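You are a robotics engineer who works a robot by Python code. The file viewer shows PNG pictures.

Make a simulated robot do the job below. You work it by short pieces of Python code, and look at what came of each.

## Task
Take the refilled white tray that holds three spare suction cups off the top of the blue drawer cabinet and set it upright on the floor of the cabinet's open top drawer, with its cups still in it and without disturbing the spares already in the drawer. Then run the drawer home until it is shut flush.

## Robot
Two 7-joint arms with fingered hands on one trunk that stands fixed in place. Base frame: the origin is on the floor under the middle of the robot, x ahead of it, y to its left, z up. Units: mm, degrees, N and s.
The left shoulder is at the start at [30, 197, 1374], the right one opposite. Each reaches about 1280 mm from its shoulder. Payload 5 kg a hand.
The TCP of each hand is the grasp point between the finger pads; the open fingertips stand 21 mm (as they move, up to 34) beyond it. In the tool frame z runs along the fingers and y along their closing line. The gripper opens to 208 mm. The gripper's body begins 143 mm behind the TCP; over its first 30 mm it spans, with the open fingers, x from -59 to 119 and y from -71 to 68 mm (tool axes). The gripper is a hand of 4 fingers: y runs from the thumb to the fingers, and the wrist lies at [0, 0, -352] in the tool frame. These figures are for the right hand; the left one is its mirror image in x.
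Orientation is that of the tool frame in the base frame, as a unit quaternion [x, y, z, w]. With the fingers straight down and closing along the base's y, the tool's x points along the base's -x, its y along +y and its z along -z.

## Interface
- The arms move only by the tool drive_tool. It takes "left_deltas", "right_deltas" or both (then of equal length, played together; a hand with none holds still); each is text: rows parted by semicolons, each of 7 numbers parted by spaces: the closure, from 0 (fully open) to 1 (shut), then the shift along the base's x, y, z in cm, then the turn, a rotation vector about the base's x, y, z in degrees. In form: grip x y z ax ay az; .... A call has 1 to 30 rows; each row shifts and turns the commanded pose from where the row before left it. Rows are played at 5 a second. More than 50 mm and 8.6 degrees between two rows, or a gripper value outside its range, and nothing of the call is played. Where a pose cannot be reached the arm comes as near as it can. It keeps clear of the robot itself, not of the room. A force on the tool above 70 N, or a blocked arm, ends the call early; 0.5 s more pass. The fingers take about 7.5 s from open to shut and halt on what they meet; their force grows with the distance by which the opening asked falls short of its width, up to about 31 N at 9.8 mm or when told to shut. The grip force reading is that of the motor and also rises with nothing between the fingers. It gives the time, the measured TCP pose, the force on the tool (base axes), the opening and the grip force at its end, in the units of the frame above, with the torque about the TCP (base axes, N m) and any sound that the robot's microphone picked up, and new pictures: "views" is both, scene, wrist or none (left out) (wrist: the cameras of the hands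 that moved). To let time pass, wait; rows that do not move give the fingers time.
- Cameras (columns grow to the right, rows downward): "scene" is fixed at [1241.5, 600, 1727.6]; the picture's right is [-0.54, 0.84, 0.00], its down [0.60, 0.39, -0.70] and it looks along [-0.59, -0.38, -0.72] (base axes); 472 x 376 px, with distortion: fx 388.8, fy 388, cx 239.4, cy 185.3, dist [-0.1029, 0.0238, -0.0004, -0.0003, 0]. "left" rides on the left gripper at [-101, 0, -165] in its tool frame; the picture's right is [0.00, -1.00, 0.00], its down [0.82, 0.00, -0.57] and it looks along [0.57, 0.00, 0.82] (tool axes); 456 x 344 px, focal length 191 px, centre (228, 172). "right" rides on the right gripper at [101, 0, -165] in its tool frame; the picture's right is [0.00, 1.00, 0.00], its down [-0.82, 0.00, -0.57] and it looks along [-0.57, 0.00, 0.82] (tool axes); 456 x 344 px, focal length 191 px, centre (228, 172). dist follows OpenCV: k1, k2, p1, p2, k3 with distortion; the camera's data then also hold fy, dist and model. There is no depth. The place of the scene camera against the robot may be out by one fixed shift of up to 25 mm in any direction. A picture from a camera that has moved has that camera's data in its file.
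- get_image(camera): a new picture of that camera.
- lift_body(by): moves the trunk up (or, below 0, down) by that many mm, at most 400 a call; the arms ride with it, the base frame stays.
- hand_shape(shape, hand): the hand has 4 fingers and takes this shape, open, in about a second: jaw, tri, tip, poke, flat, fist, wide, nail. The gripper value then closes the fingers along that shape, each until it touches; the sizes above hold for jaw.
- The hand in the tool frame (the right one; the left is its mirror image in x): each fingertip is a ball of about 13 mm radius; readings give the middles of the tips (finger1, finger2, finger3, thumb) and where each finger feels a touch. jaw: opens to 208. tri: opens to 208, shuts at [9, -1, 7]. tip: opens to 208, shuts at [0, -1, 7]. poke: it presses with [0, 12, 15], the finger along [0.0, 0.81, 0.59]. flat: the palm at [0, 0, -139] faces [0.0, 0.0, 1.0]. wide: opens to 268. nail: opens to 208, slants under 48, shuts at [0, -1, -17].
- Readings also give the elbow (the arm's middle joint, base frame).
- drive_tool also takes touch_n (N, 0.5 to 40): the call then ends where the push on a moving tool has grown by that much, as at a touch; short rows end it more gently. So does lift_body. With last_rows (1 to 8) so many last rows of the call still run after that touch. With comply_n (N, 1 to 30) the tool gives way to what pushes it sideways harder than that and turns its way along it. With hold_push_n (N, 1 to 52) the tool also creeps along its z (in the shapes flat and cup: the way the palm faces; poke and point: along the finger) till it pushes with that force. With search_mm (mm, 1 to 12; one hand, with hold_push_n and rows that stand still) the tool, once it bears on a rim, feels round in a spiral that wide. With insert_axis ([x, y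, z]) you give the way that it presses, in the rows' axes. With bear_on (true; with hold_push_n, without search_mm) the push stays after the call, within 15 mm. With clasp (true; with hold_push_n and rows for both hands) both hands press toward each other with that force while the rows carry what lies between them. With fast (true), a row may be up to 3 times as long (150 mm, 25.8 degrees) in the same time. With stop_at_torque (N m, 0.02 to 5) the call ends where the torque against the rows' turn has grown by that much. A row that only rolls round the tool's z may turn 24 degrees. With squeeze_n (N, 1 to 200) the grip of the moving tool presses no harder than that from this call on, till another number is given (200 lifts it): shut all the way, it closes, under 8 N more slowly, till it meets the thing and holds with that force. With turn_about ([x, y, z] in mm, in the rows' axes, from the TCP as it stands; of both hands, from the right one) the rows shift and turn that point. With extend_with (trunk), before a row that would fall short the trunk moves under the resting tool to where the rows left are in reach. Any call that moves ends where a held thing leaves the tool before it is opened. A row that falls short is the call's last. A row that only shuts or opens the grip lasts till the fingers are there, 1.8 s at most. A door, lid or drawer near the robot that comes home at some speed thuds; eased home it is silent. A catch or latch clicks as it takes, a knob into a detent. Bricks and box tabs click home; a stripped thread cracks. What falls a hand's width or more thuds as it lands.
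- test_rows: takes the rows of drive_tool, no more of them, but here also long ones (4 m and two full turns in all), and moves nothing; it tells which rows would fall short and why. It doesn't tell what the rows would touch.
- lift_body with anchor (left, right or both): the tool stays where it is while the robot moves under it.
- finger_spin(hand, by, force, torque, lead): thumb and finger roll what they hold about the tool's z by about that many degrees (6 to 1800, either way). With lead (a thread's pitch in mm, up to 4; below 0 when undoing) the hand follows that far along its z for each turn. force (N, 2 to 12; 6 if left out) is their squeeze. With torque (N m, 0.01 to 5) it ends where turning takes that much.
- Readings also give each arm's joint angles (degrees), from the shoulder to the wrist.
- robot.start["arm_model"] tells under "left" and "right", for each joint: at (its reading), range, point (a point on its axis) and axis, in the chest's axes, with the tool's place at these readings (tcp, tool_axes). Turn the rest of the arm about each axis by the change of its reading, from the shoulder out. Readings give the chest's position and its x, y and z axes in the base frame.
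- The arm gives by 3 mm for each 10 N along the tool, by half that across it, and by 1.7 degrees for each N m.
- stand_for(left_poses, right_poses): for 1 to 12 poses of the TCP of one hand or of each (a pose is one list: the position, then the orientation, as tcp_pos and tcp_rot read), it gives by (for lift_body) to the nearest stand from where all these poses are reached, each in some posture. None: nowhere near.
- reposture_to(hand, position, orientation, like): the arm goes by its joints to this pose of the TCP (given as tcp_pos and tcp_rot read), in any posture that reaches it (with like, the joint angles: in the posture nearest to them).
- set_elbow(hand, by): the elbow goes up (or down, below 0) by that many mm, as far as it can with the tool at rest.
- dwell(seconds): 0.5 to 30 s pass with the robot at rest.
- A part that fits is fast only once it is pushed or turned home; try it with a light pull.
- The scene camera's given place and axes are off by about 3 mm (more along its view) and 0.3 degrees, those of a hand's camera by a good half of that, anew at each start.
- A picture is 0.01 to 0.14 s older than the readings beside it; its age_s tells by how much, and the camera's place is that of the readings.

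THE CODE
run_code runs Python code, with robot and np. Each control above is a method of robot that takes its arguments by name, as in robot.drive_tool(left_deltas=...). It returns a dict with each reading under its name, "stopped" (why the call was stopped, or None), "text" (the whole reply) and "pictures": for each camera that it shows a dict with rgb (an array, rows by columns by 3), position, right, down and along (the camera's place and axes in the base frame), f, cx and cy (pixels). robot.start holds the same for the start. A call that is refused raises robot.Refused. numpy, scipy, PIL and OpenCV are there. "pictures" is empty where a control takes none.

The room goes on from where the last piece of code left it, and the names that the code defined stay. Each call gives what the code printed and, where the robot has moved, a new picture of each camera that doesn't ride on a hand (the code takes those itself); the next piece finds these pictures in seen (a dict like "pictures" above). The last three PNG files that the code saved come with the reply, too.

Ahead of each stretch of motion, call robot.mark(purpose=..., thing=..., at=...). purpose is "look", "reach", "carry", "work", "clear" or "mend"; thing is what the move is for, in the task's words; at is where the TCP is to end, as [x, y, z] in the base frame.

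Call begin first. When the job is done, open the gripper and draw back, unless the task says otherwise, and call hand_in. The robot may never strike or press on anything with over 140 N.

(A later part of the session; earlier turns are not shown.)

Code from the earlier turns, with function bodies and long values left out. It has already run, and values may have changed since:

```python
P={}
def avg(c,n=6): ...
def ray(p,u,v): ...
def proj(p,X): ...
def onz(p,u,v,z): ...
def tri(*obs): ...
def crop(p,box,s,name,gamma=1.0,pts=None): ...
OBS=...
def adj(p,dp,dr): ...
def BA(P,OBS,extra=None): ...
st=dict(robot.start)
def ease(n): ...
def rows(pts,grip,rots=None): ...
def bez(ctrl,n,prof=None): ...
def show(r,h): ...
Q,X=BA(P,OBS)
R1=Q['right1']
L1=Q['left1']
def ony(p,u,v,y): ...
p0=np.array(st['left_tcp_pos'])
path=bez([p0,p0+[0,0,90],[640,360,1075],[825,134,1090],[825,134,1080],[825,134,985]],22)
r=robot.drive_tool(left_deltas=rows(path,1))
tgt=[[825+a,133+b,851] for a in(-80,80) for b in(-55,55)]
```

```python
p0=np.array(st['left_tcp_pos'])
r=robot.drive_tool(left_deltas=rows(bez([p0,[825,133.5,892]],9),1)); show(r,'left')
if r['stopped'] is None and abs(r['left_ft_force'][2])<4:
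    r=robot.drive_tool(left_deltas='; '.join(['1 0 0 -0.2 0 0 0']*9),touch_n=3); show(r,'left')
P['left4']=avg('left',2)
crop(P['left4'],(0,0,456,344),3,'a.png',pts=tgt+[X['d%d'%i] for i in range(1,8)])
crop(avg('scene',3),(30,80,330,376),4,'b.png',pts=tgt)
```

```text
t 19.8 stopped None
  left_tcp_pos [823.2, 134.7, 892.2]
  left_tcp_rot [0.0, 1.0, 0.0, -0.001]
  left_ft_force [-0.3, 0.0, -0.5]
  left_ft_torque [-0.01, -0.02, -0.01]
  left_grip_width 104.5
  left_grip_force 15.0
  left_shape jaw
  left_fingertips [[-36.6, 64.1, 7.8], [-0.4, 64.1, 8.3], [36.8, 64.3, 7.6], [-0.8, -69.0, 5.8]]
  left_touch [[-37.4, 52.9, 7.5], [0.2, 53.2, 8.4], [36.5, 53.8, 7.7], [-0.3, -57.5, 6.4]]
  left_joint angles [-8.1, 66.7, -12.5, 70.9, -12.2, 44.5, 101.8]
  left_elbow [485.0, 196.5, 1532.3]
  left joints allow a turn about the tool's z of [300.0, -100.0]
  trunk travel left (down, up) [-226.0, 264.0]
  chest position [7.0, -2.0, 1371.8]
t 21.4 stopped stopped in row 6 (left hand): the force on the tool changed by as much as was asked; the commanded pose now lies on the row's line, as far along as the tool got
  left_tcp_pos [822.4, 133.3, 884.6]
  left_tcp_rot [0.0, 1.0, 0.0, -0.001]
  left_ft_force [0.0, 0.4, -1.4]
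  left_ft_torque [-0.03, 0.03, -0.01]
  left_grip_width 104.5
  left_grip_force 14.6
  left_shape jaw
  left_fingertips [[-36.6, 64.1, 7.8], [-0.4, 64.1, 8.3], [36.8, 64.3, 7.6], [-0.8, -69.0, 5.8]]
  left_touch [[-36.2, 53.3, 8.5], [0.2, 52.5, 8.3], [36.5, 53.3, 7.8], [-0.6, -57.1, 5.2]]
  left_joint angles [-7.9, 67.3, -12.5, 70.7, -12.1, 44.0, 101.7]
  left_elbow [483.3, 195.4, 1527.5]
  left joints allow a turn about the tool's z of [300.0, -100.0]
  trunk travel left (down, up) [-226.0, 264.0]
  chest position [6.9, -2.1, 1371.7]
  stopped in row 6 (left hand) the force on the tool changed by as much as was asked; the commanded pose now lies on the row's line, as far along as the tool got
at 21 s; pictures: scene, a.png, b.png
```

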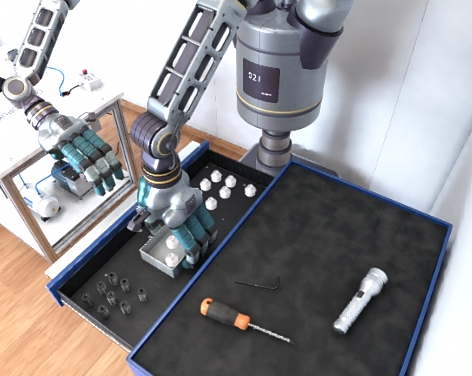

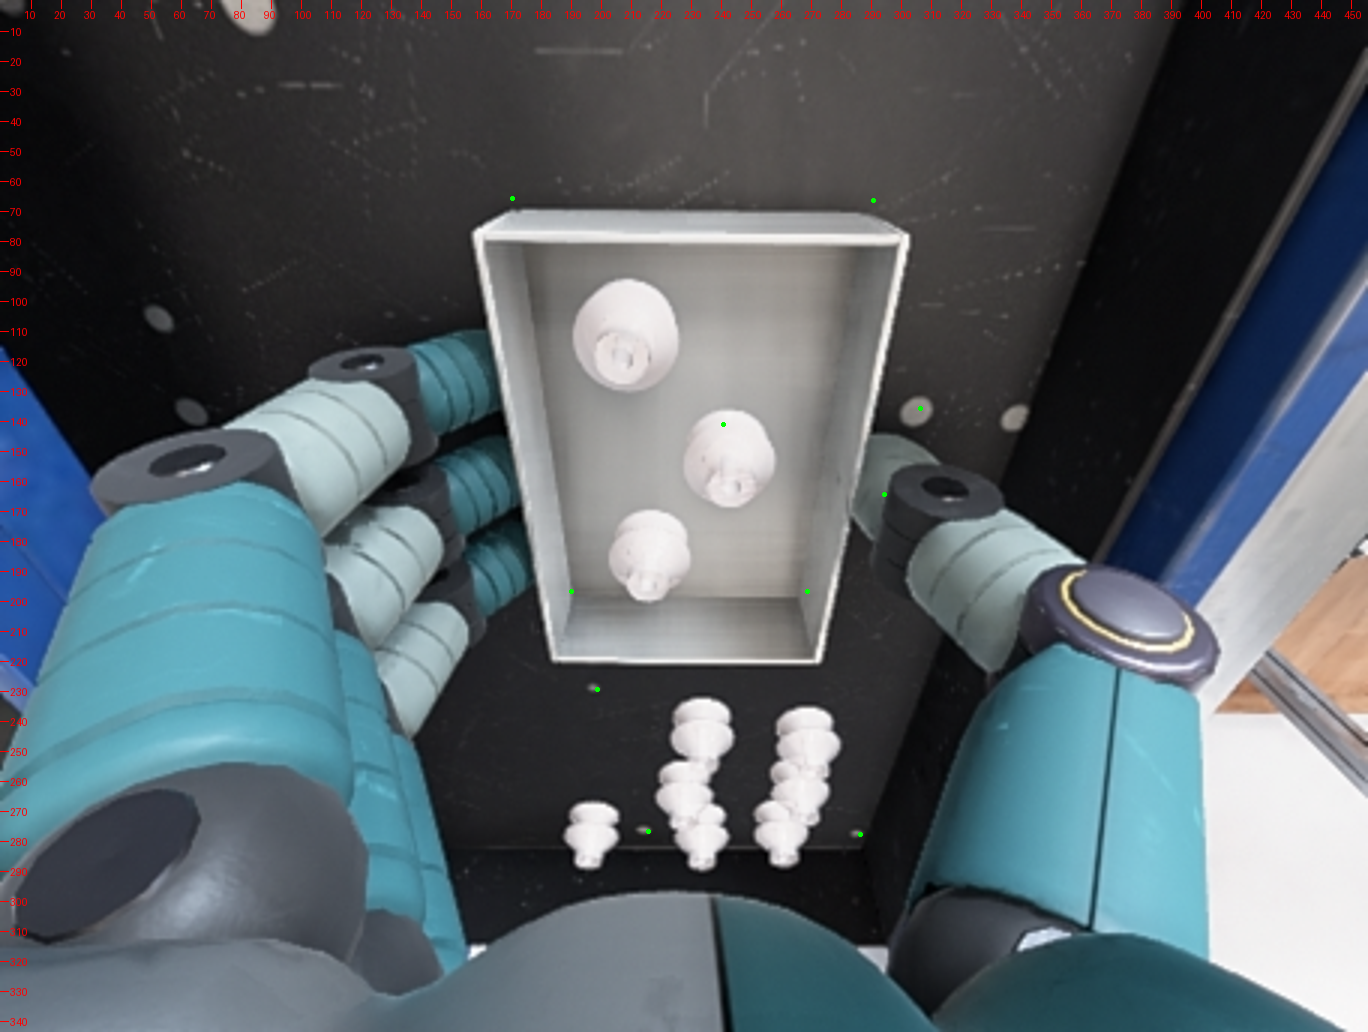

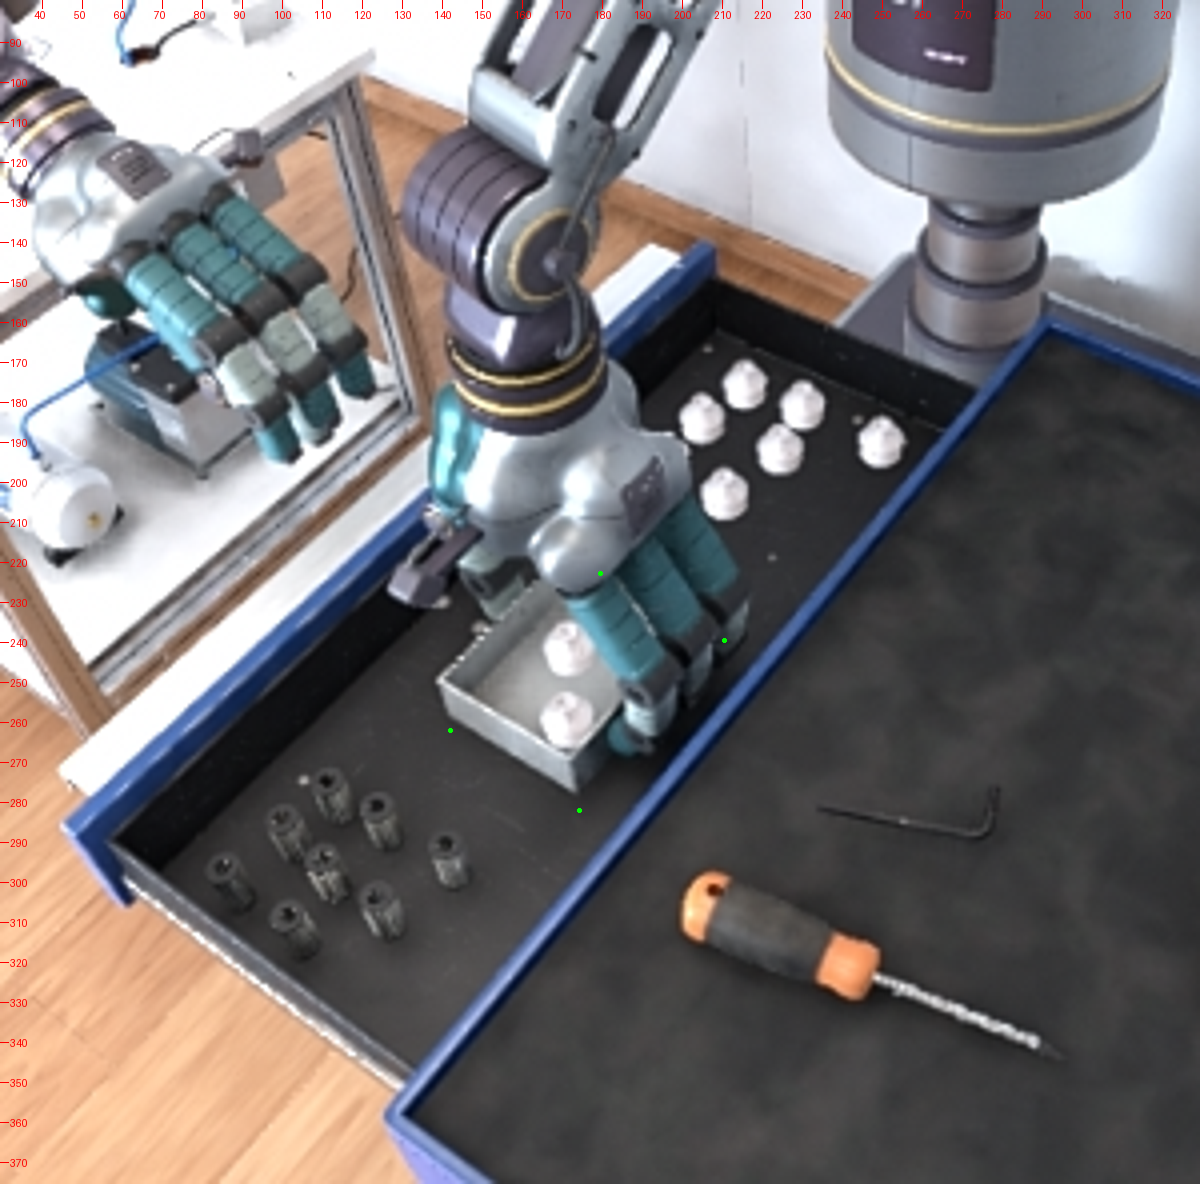

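```python
r=robot.drive_tool(left_deltas='1 0 0 -0.15 0 0 0'); print(r['left_tcp_pos'],r['left_ft_force'])
LC=[780,265,1180]
robot.mark(purpose='clear',thing='white tray with three spare suction cups',at=LC)
r=robot.drive_tool(left_deltas='0.37 0 0 0 0 0 0'); show(r,'left')
if r['left_grip_width']>124:
    p0=np.array(r['left_tcp_pos'])
    path=bez([p0,p0+[0,0,150],p0+[0,0,200],p0+[0,0,250],LC],16)
    print(path.round(0).tolist())
    g=np.where(path[:-1,2]>1010,0.0,0.37)
    r=robot.drive_tool(left_deltas=rows(path,g)); show(r,'left')
P['left5']=avg('left',3);P['scene5']=avg('scene',4)
crop(P['left5'],(0,0,456,344),3,'a.png')
crop(P['scene5'],(30,80,330,376),4,'b.png')
```

```text
[822.7, 133.2, 884.4] [0.3, 1.1, 1.6]
t 23.2 stopped None
  left_tcp_pos [823.2, 134.1, 881.7]
  left_tcp_rot [0.0, 1.0, 0.0, -0.001]
  left_ft_force [-0.4, -0.3, -0.2]
  left_mean force [-0.28, 0.08, 0.94]
  left_ft_torque [-0.01, 0.02, -0.02]
  left_grip_width 128.0
  left_grip_force 0.0
  left_shape jaw
  left_fingertips [[-37.1, 78.7, 7.8], [-0.9, 78.5, 7.9], [37.0, 77.9, 8.3], [-0.3, -81.4, 5.9]]
  left_joint angles [-8.0, 67.5, -12.6, 70.5, -12.1, 44.0, 101.8]
  left_elbow [485.0, 192.5, 1528.6]
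  left joints allow a turn about the tool's z of [300.0, -100.0]
  trunk travel left (down, up) [-226.0, 264.0]
  chest position [7.0, -2.1, 1371.7]
[[823.0, 134.0, 882.0], [823.0, 134.0, 885.0], [823.0, 134.0, 896.0], [823.0, 134.0, 913.0], [823.0, 134.0, 936.0], [823.0, 134.0, 963.0], [823.0, 135.0, 995.0], [823.0, 136.0, 1030.0], [821.0, 140.0, 1065.0], [818.0, 151.0, 1099.0], [811.0, 171.0, 1126.0], [803.0, 195.0, 1146.0], [796.0, 218.0, 1159.0], [789.0, 238.0, 1169.0], [784.0, 253.0, 1175.0], [781.0, 262.0, 1179.0], [780.0, 265.0, 1180.0]]
t 26.9 stopped None
  left_tcp_pos [781.1, 265.6, 1180.8]
  left_tcp_rot [0.0, 1.0, 0.0, -0.001]
  left_ft_force [-0.3, -0.8, 0.6]
  left_ft_torque [-0.02, -0.01, -0.01]
  left_grip_width 208.1
  left_grip_force 0.0
  left_shape jaw
  left_fingertips [[-36.6, 116.6, 9.0], [0.0, 117.5, 9.0], [37.6, 117.6, 9.5], [0.1, -118.8, 5.8]]
  left_joint angles [-8.3, 39.5, -14.5, 78.9, -12.2, 61.8, 92.9]
  left_elbow [367.7, 279.2, 1705.7]
  left joints allow a turn about the tool's z of [290.0, -120.0]
  trunk travel left (down, up) [-226.0, 264.0]
  chest position [7.0, -1.5, 1372.2]
at 27 s; pictures: scene, a.png, b.png
```

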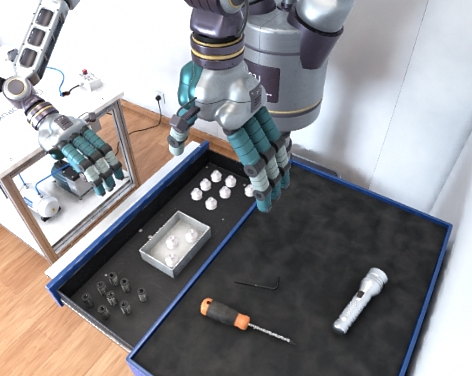

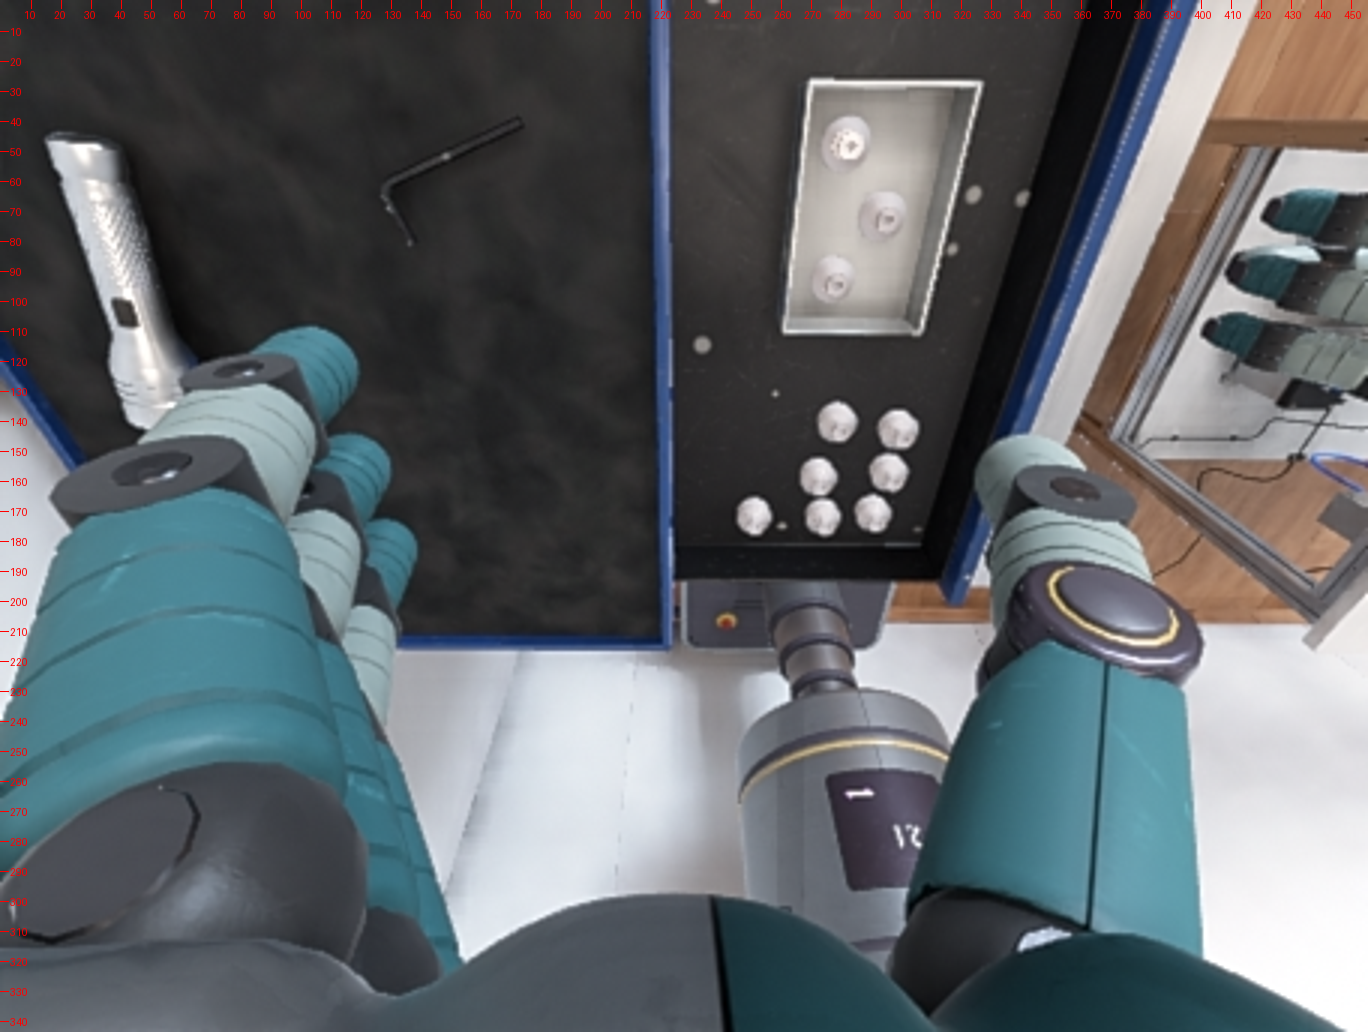

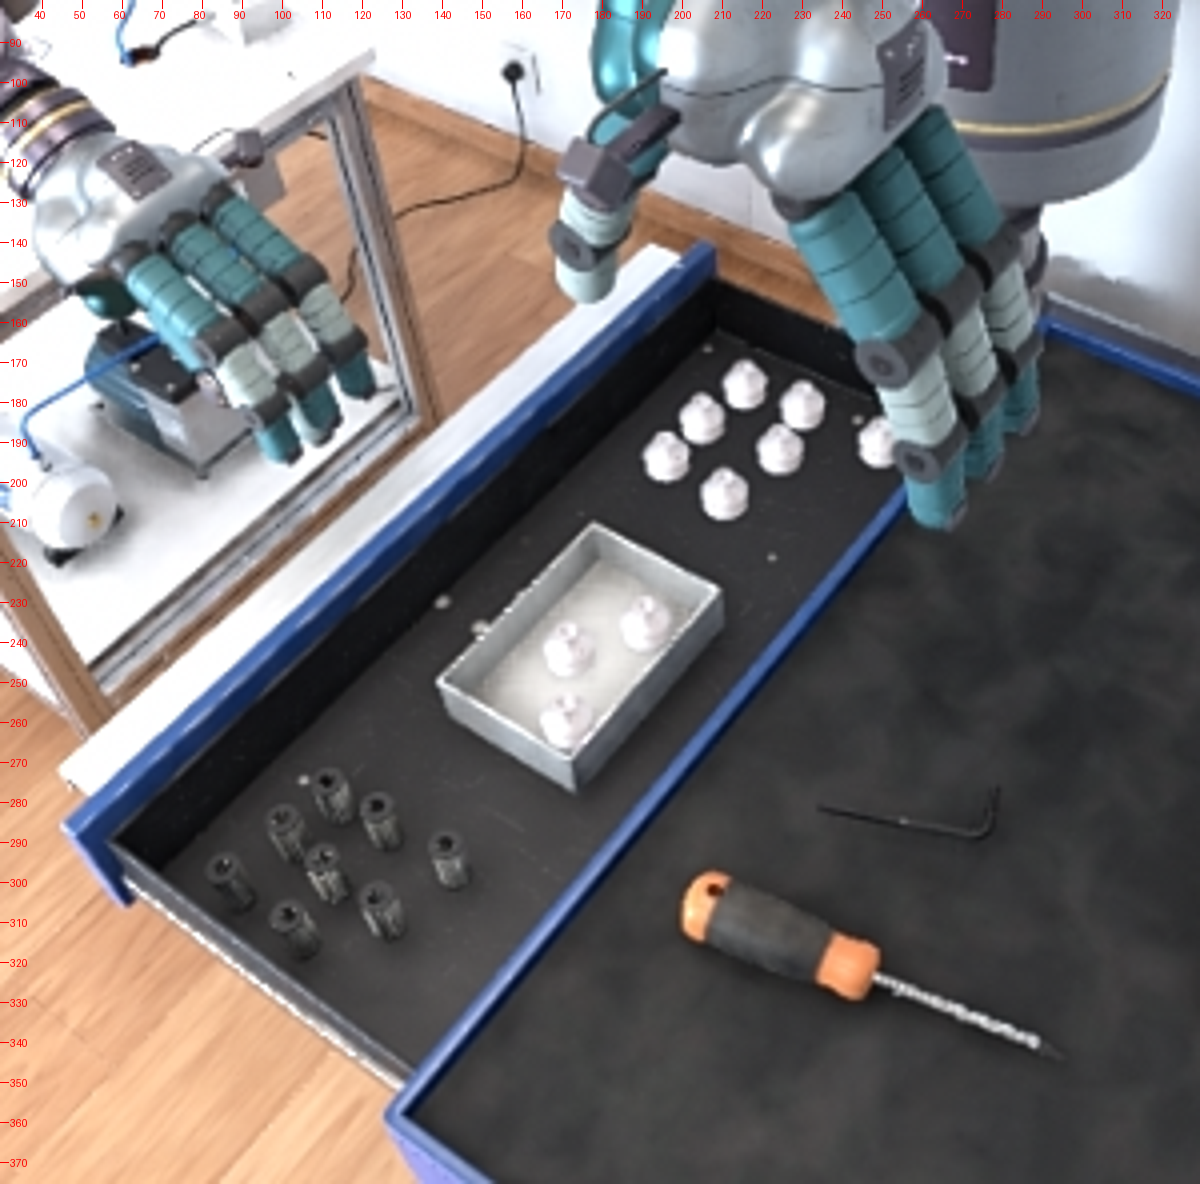

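```python
p0=np.array(st['right_tcp_pos'])
robot.mark(purpose='reach',thing="the top drawer's handle rail",at=[801,-80,910])
r=robot.drive_tool(right_deltas=rows(bez([p0,[801,-105,910],[801,-83,910]],6),1)); show(r,'right')
robot.mark(purpose='work',thing='top drawer (run it home)',at=[801,213,910])
r=robot.drive_tool(right_deltas='; '.join(['1 0 0.4 0 0 0 0']*3+['1 0 0.5 0 0 0 0']*7),touch_n=25); show(r,'right')
crop(avg('left',2),(0,0,456,344),3,'a.png')
crop(avg('right',2),(0,0,456,344),3,'b.png')
```

```text
t 29.3 stopped None
  right_tcp_pos [800.1, -83.0, 911.6]
  right_tcp_rot [0.001, 0.888, 0.46, 0.0]
  right_ft_force [0.2, 0.4, 0.3]
  right_ft_torque [-0.02, -0.03, 0.0]
  right_grip_width 0.1
  right_grip_force 3.2
  right_shape jaw
  right_fingertips [[37.0, 8.2, 8.5], [0.4, 10.3, 9.6], [-36.7, 8.2, 8.3], [-0.1, -14.1, 5.3]]
  right_joint angles [36.0, 77.1, 35.8, 64.8, -3.5, 55.7, -110.0]
  right_elbow [426.5, -465.4, 1353.0]
  right joints allow a turn about the tool's z of [310.0, -80.0]
  trunk travel left (down, up) [-226.0, 264.0]
  chest position [6.9, -1.3, 1372.2]
t 31.8 stopped None
  right_tcp_pos [799.1, -36.7, 911.2]
  right_tcp_rot [0.001, 0.888, 0.46, 0.0]
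  right_ft_force [-0.4, -4.4, -0.5]
  right_ft_torque [-0.02, 0.02, 0.02]
  right_grip_width 0.1
  right_grip_force 3.2
  right_shape jaw
  right_fingertips [[37.0, 8.2, 8.5], [0.0, 9.0, 6.7], [-36.7, 8.2, 8.3], [0.0, -15.5, 5.3]]
  right_touch [None, [0.3, 9.1, 12.8], None, None]
  right_joint angles [33.7, 77.6, 35.8, 67.1, -3.4, 51.8, -108.2]
  right_elbow [439.6, -451.0, 1352.6]
  right joints allow a turn about the tool's z of [310.0, -90.0]
  trunk travel left (down, up) [-226.0, 264.0]
  chest position [7.0, -1.3, 1372.2]
at 32 s; pictures: scene, a.png, b.png
```

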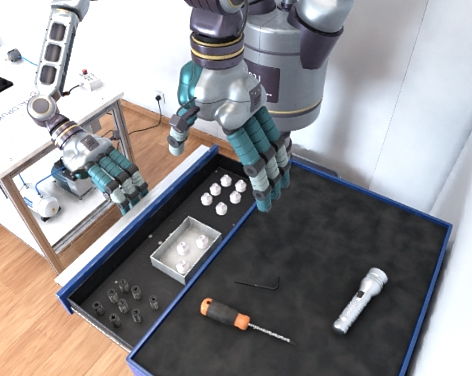

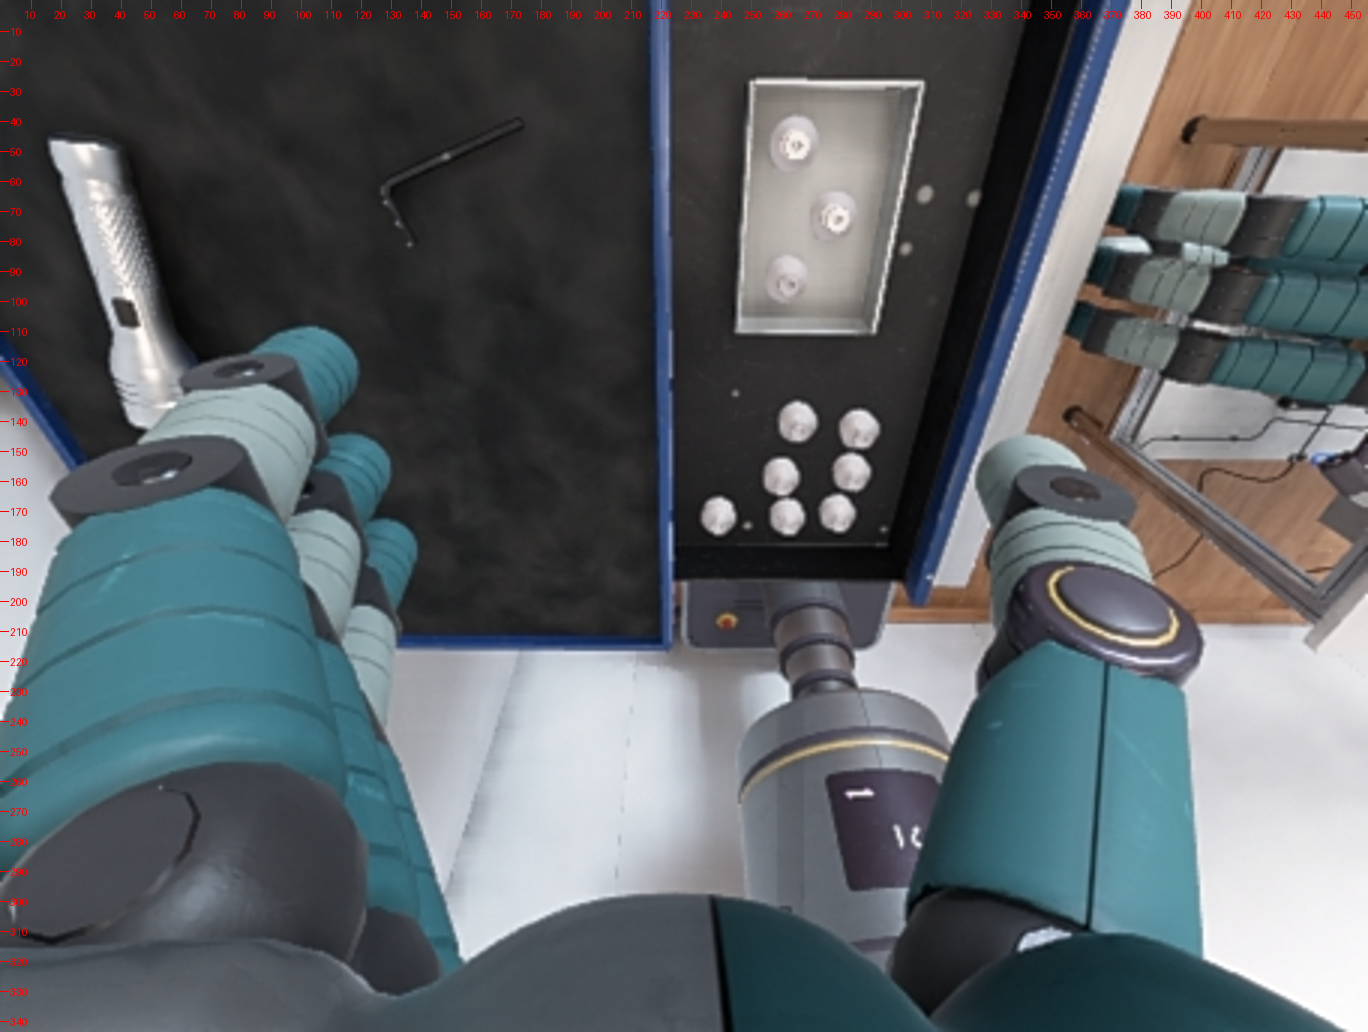

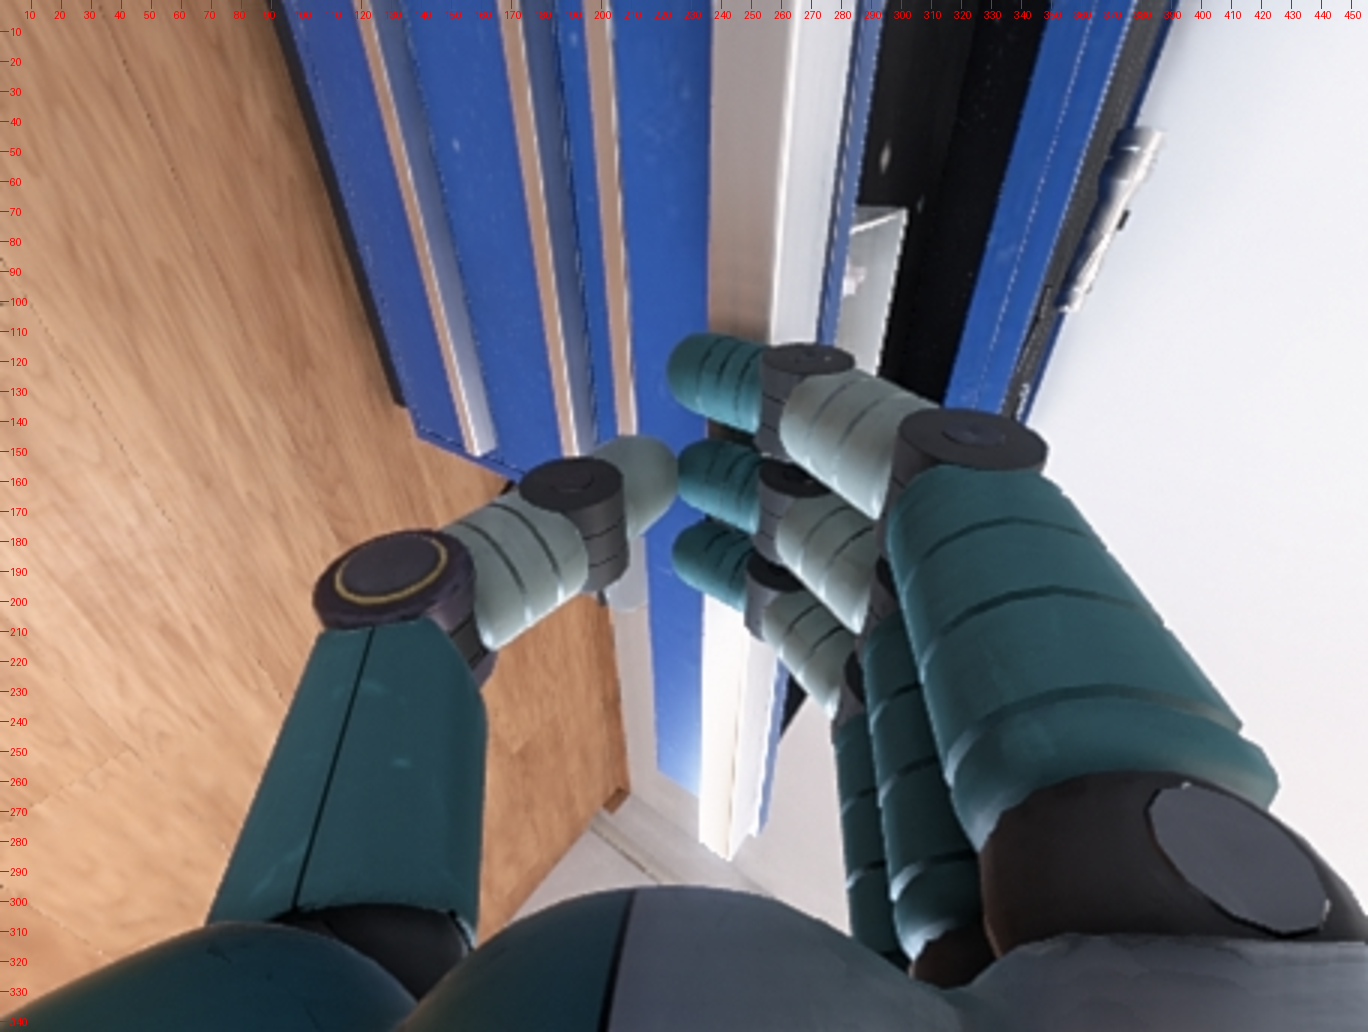

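```python
p0=np.array(st['right_tcp_pos'])
r=robot.drive_tool(right_deltas=rows(bez([p0,[800,160,910.5]],24),1)); show(r,'right')
crop(avg('left',1),(0,0,456,344),3,'c.png')
if r['stopped'] is None and abs(r['right_ft_force'][1])<12:
    r=robot.drive_tool(right_deltas='; '.join(['1 0 0.4 0 0 0 0']*8+['1 0 0.3 0 0 0 0']*4+['1 0 0.2 0 0 0 0']*12),touch_n=15); show(r,'right')
P['left6']=avg('left',3);P['right6']=avg('right',3)
crop(P['left6'],(0,0,456,344),3,'a.png')
crop(P['right6'],(0,0,456,344),3,'b.png')
```

```text
t 36.8 stopped None
  right_tcp_pos [799.4, 160.0, 911.7]
  right_tcp_rot [0.0, 0.888, 0.46, -0.001]
  right_ft_force [-1.9, -4.3, 0.0]
  right_ft_torque [-0.02, -0.03, 0.05]
  right_grip_width 0.1
  right_grip_force 2.9
  right_shape jaw
  right_fingertips [[36.5, 7.2, 8.2], [0.2, 7.8, 7.2], [-37.2, 7.5, 8.5], [0.0, -17.5, 5.3]]
  right_touch [None, [-0.6, 8.1, 13.5], [-36.8, 14.7, 18.2], None]
  right_joint angles [21.2, 82.4, 35.8, 68.5, -2.9, 39.7, -100.6]
  right_elbow [484.3, -348.1, 1346.8]
  right joints allow a turn about the tool's z of [310.0, -100.0]
  trunk travel left (down, up) [-226.0, 264.0]
  chest position [6.6, 0.6, 1371.8]
t 42.2 stopped stopped in row 24 (right hand): the force on the tool changed by as much as was asked; the commanded pose now lies on the row's line, as far along as the tool got
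  right_tcp_pos [801.3, 217.5, 911.3]
  right_tcp_rot [0.001, 0.888, 0.461, 0.0]
  right_ft_force [-0.3, -6.7, 1.6]
  right_ft_torque [0.03, 0.0, -0.01]
  right_grip_width 4.8
  right_grip_force 3.1
  right_shape jaw
  right_fingertips [[36.6, 7.0, 6.7], [0.3, 9.1, 6.1], [-36.8, 6.4, 6.7], [0.0, -17.5, 4.1]]
  right_touch [[36.9, 13.6, 18.4], [0.3, 14.2, 14.9], [-36.6, 13.9, 18.7], None]
  right_joint angles [16.9, 84.5, 36.0, 66.7, -2.8, 37.2, -98.4]
  right_elbow [495.1, -307.4, 1341.9]
  right joints allow a turn about the tool's z of [300.0, -100.0]
  trunk travel left (down, up) [-226.0, 264.0]
  chest position [6.6, 1.1, 1371.8]
  heard click
  stopped in row 24 (right hand) the force on the tool changed by as much as was asked; the commanded pose now lies on the row's line, as far along as the tool got
at 42 s; pictures: scene, c.png, a.png, b.png
```

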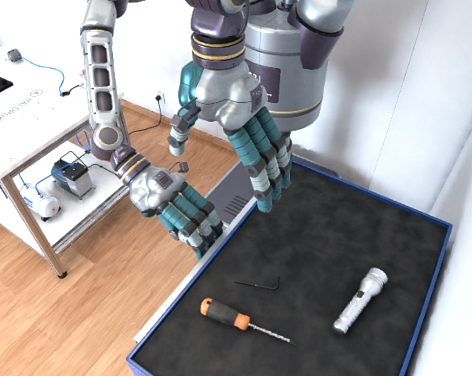

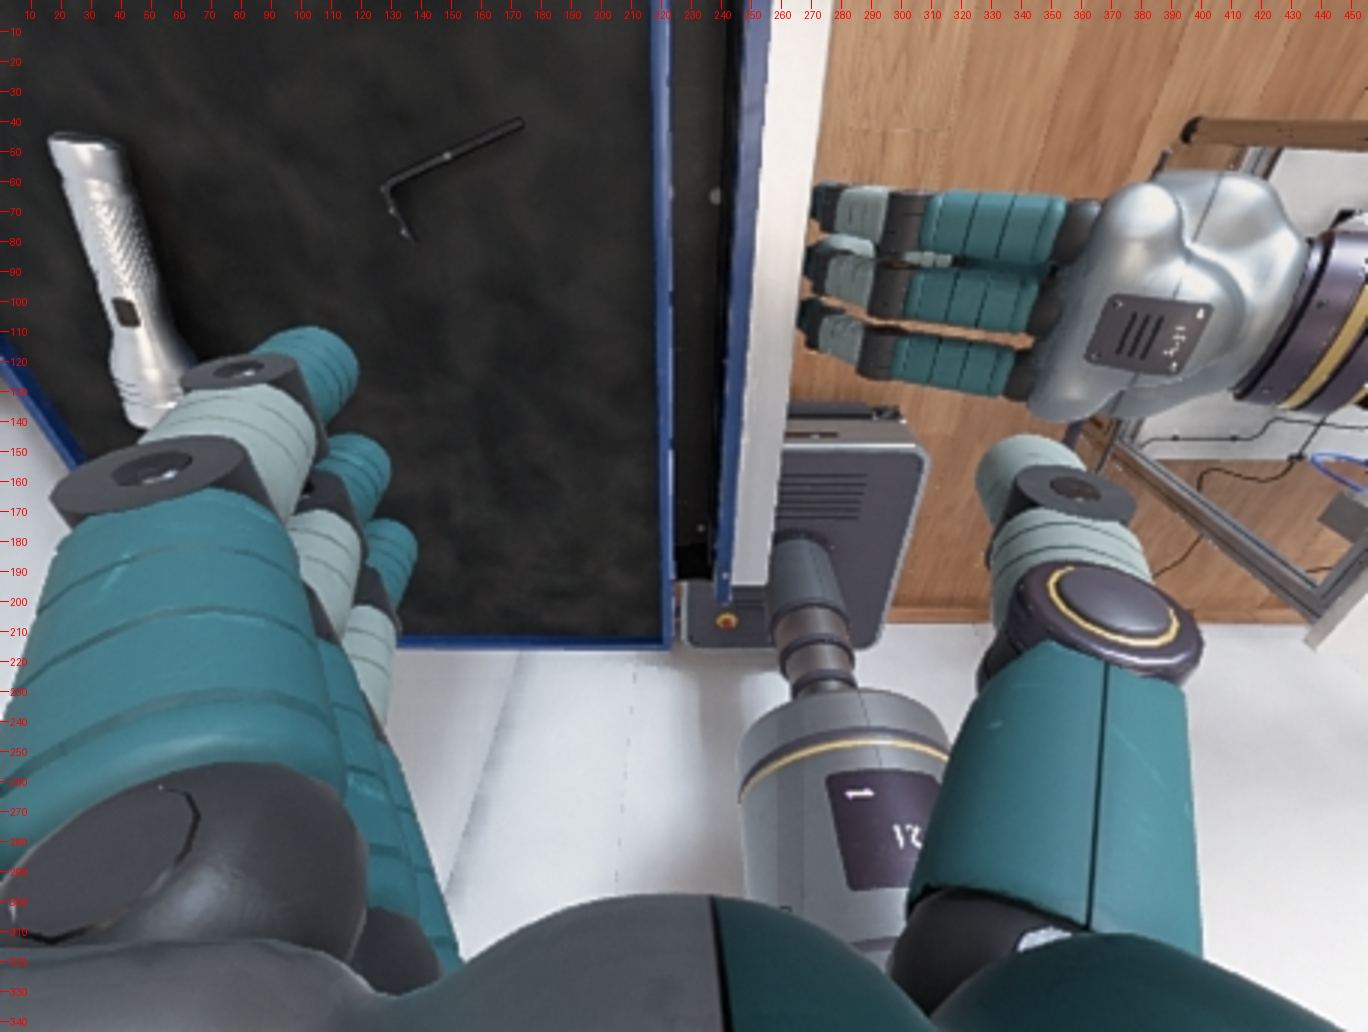

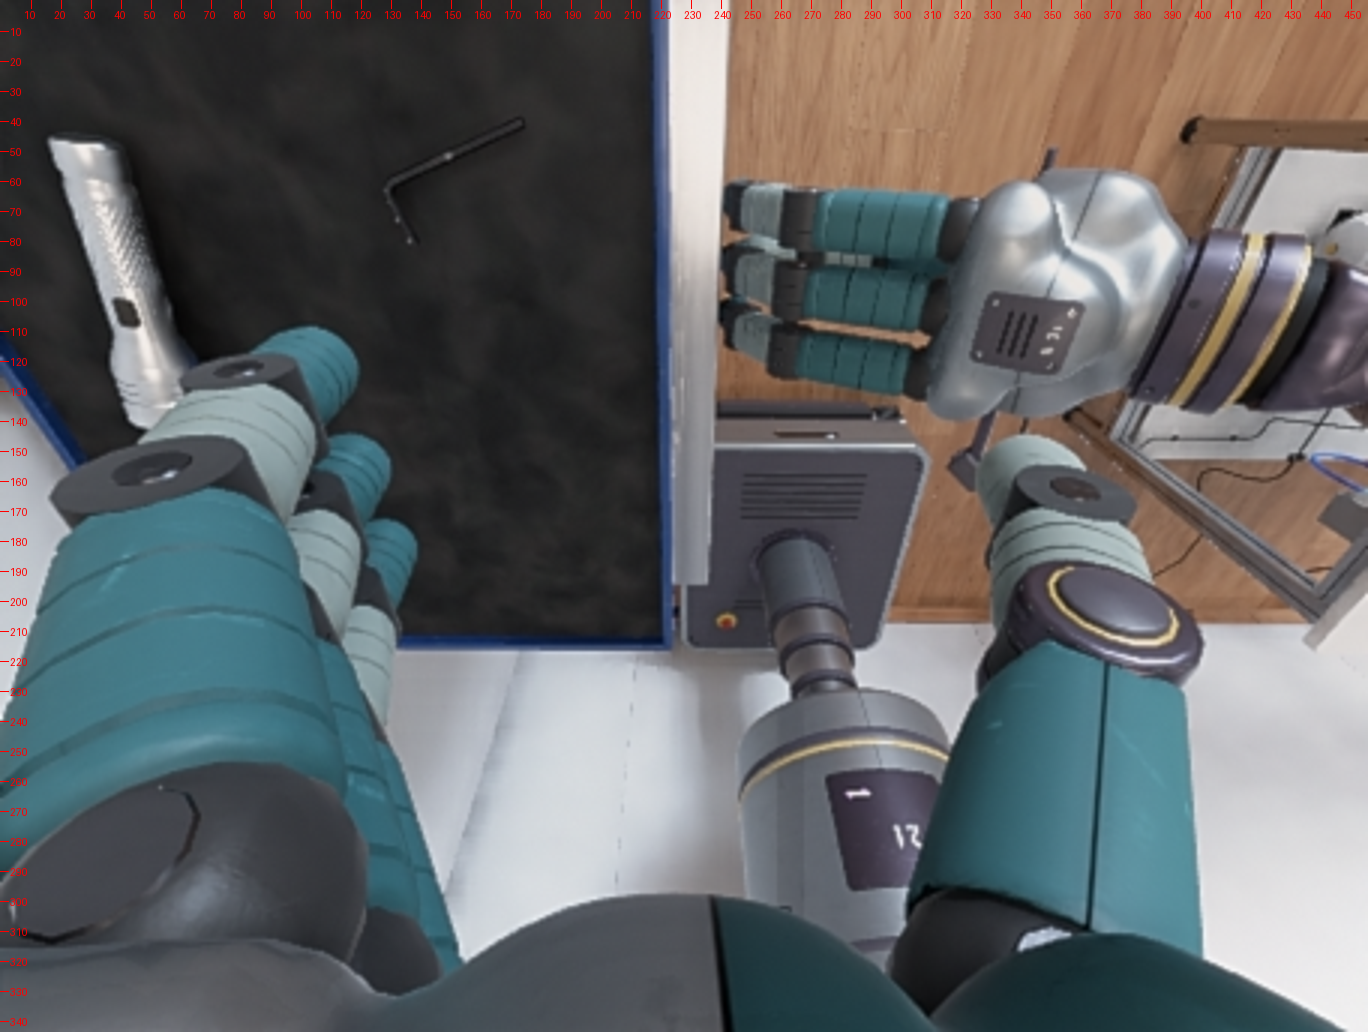

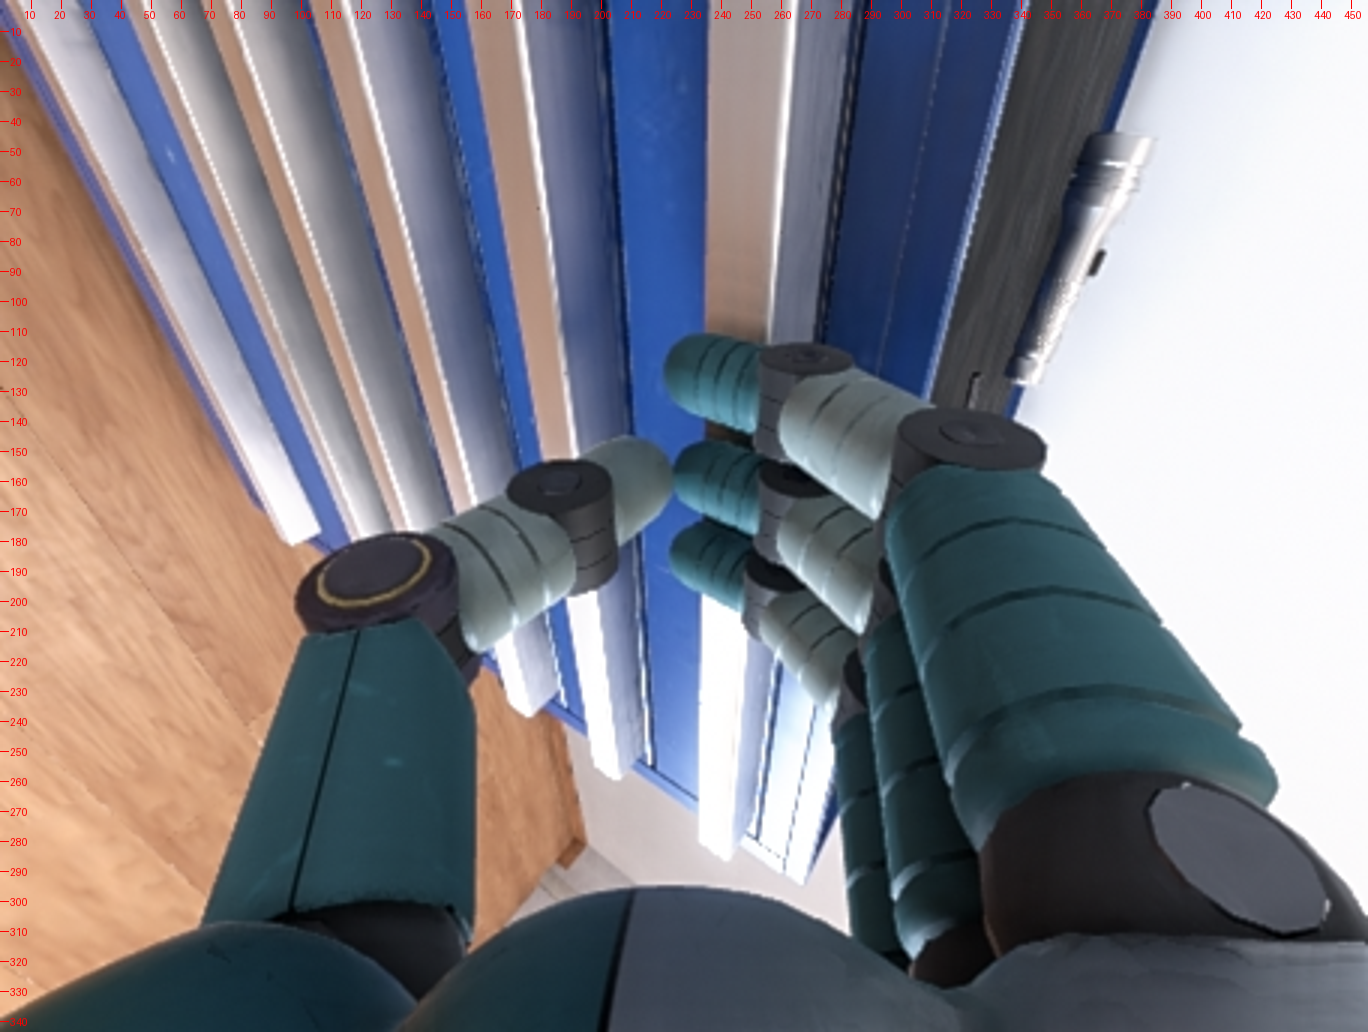

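```python
def onx(p,u,v,x):
    o,d=ray(p,u,v); return o+d*(x-o[0])/d[0]
for uv in[(242.3,286),(205,259),(175.5,238),(96.5,181)]: print(onx(P['right6'],uv[0]+.5,uv[1]+.5,1092.8).round(1))
print('handle edge from above',onz(P['left6'],242.3,10,925.7).round(1),onz(P['left6'],235.6,190,925.7).round(1),'cab edge',onz(P['left6'],222.5,10,967).round(1))
crop(P['right6'],(160,200,300,310),9,'a.png',1.6)
```

```text
[1092.8  242.6  925.6]
[1092.8  243.3  830.2]
[1092.8  243.3  737. ]
[1092.8  245.3  345.4]
handle edge from above [923.  242.2 925.7] [526.5 242.6 925.7] cab edge [918.9 274.7 967. ]
at 42 s; pictures: a.png
```

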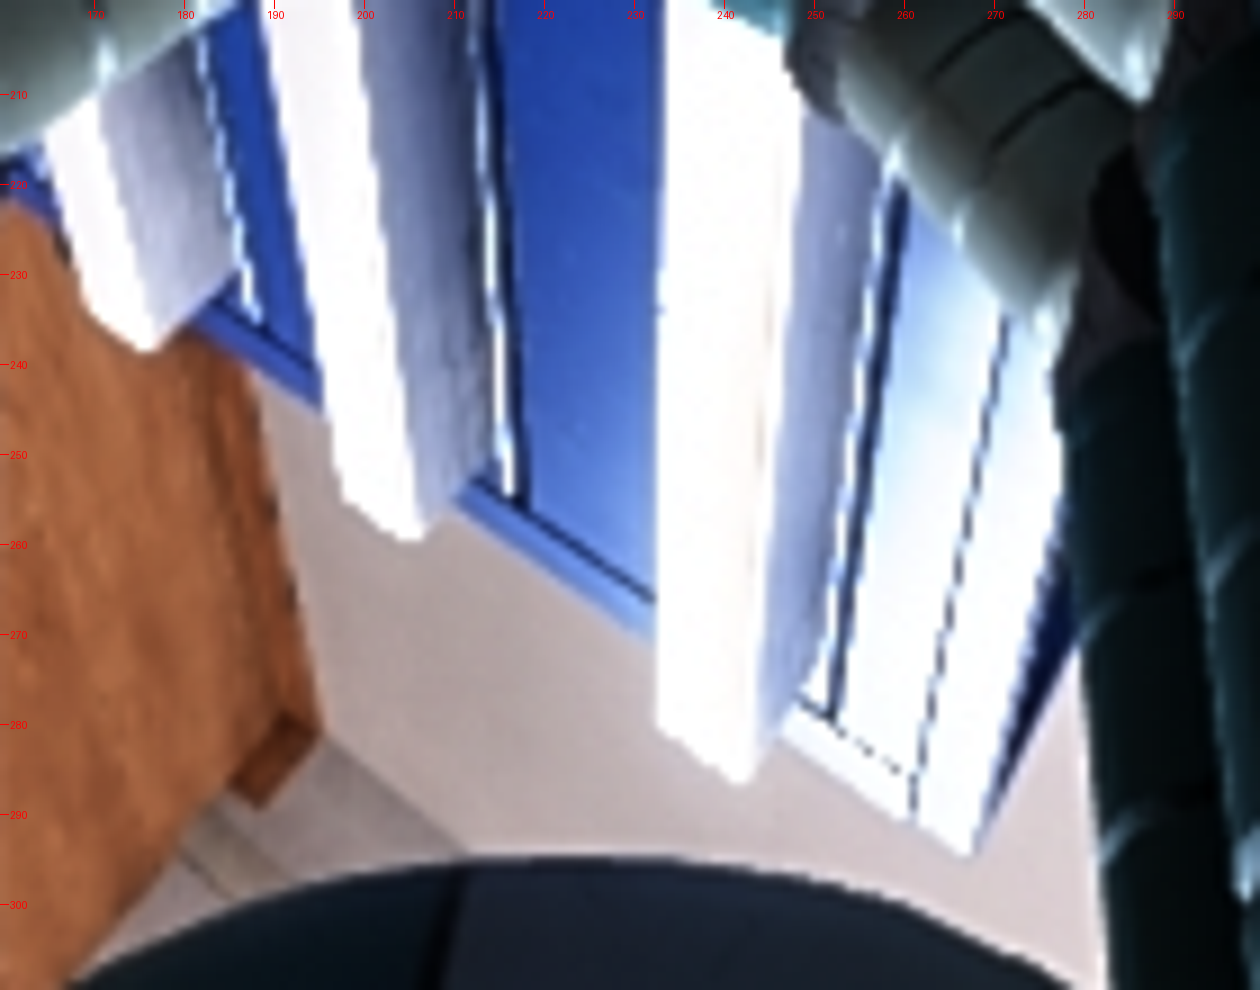

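```python
p0=np.array(st['right_tcp_pos']); RC=[801,30,950]
robot.mark(purpose='clear',thing='top drawer',at=RC)
path=bez([p0,p0+[0,-70,0],RC],16)
g=np.r_[1,1,np.zeros(14)]
r=robot.drive_tool(right_deltas=rows(path,g)); show(r,'right')
import time; time.sleep(2.7)
P['left7']=avg('left',3);P['right7']=avg('right',3);P['scene7']=avg('scene',3)
r=robot.get_image(camera='left'); print(r['text'][:600])
for k in('left6','left7'): print(k,P[k]['rgb'][5:45,238:247,2].mean(0).round())
crop(P['left7'],(0,0,456,344),3,'a.png')
crop(P['right7'],(0,0,456,344),3,'b.png')
crop(P['scene7'],(0,0,472,376),3,'c.png')
```

```text
t 45.7 stopped None
  right_tcp_pos [799.9, 33.0, 949.4]
  right_tcp_rot [0.001, 0.888, 0.461, 0.0]
  right_ft_force [0.8, 0.5, 0.5]
  right_ft_torque [-0.04, 0.01, 0.01]
  right_grip_width 207.7
  right_grip_force 0.1
  right_shape jaw
  right_fingertips [[37.0, 117.8, 8.2], [0.2, 117.1, 9.3], [-36.8, 117.4, 8.4], [-0.1, -119.3, 6.7]]
  right_joint angles [30.0, 75.5, 37.2, 71.8, -3.6, 46.8, -103.2]
  right_elbow [451.2, -430.8, 1380.7]
  right joints allow a turn about the tool's z of [310.0, -90.0]
  trunk travel left (down, up) [-226.0, 264.0]
  chest position [6.6, 0.3, 1371.8]
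taken
left6 [227. 228. 228. 215. 151. 108.  97.  95.  96.]
left7 [240. 241. 241. 223. 156. 117. 108. 106. 107.]
at 46 s; pictures: scene, a.png, b.png, c.png
```

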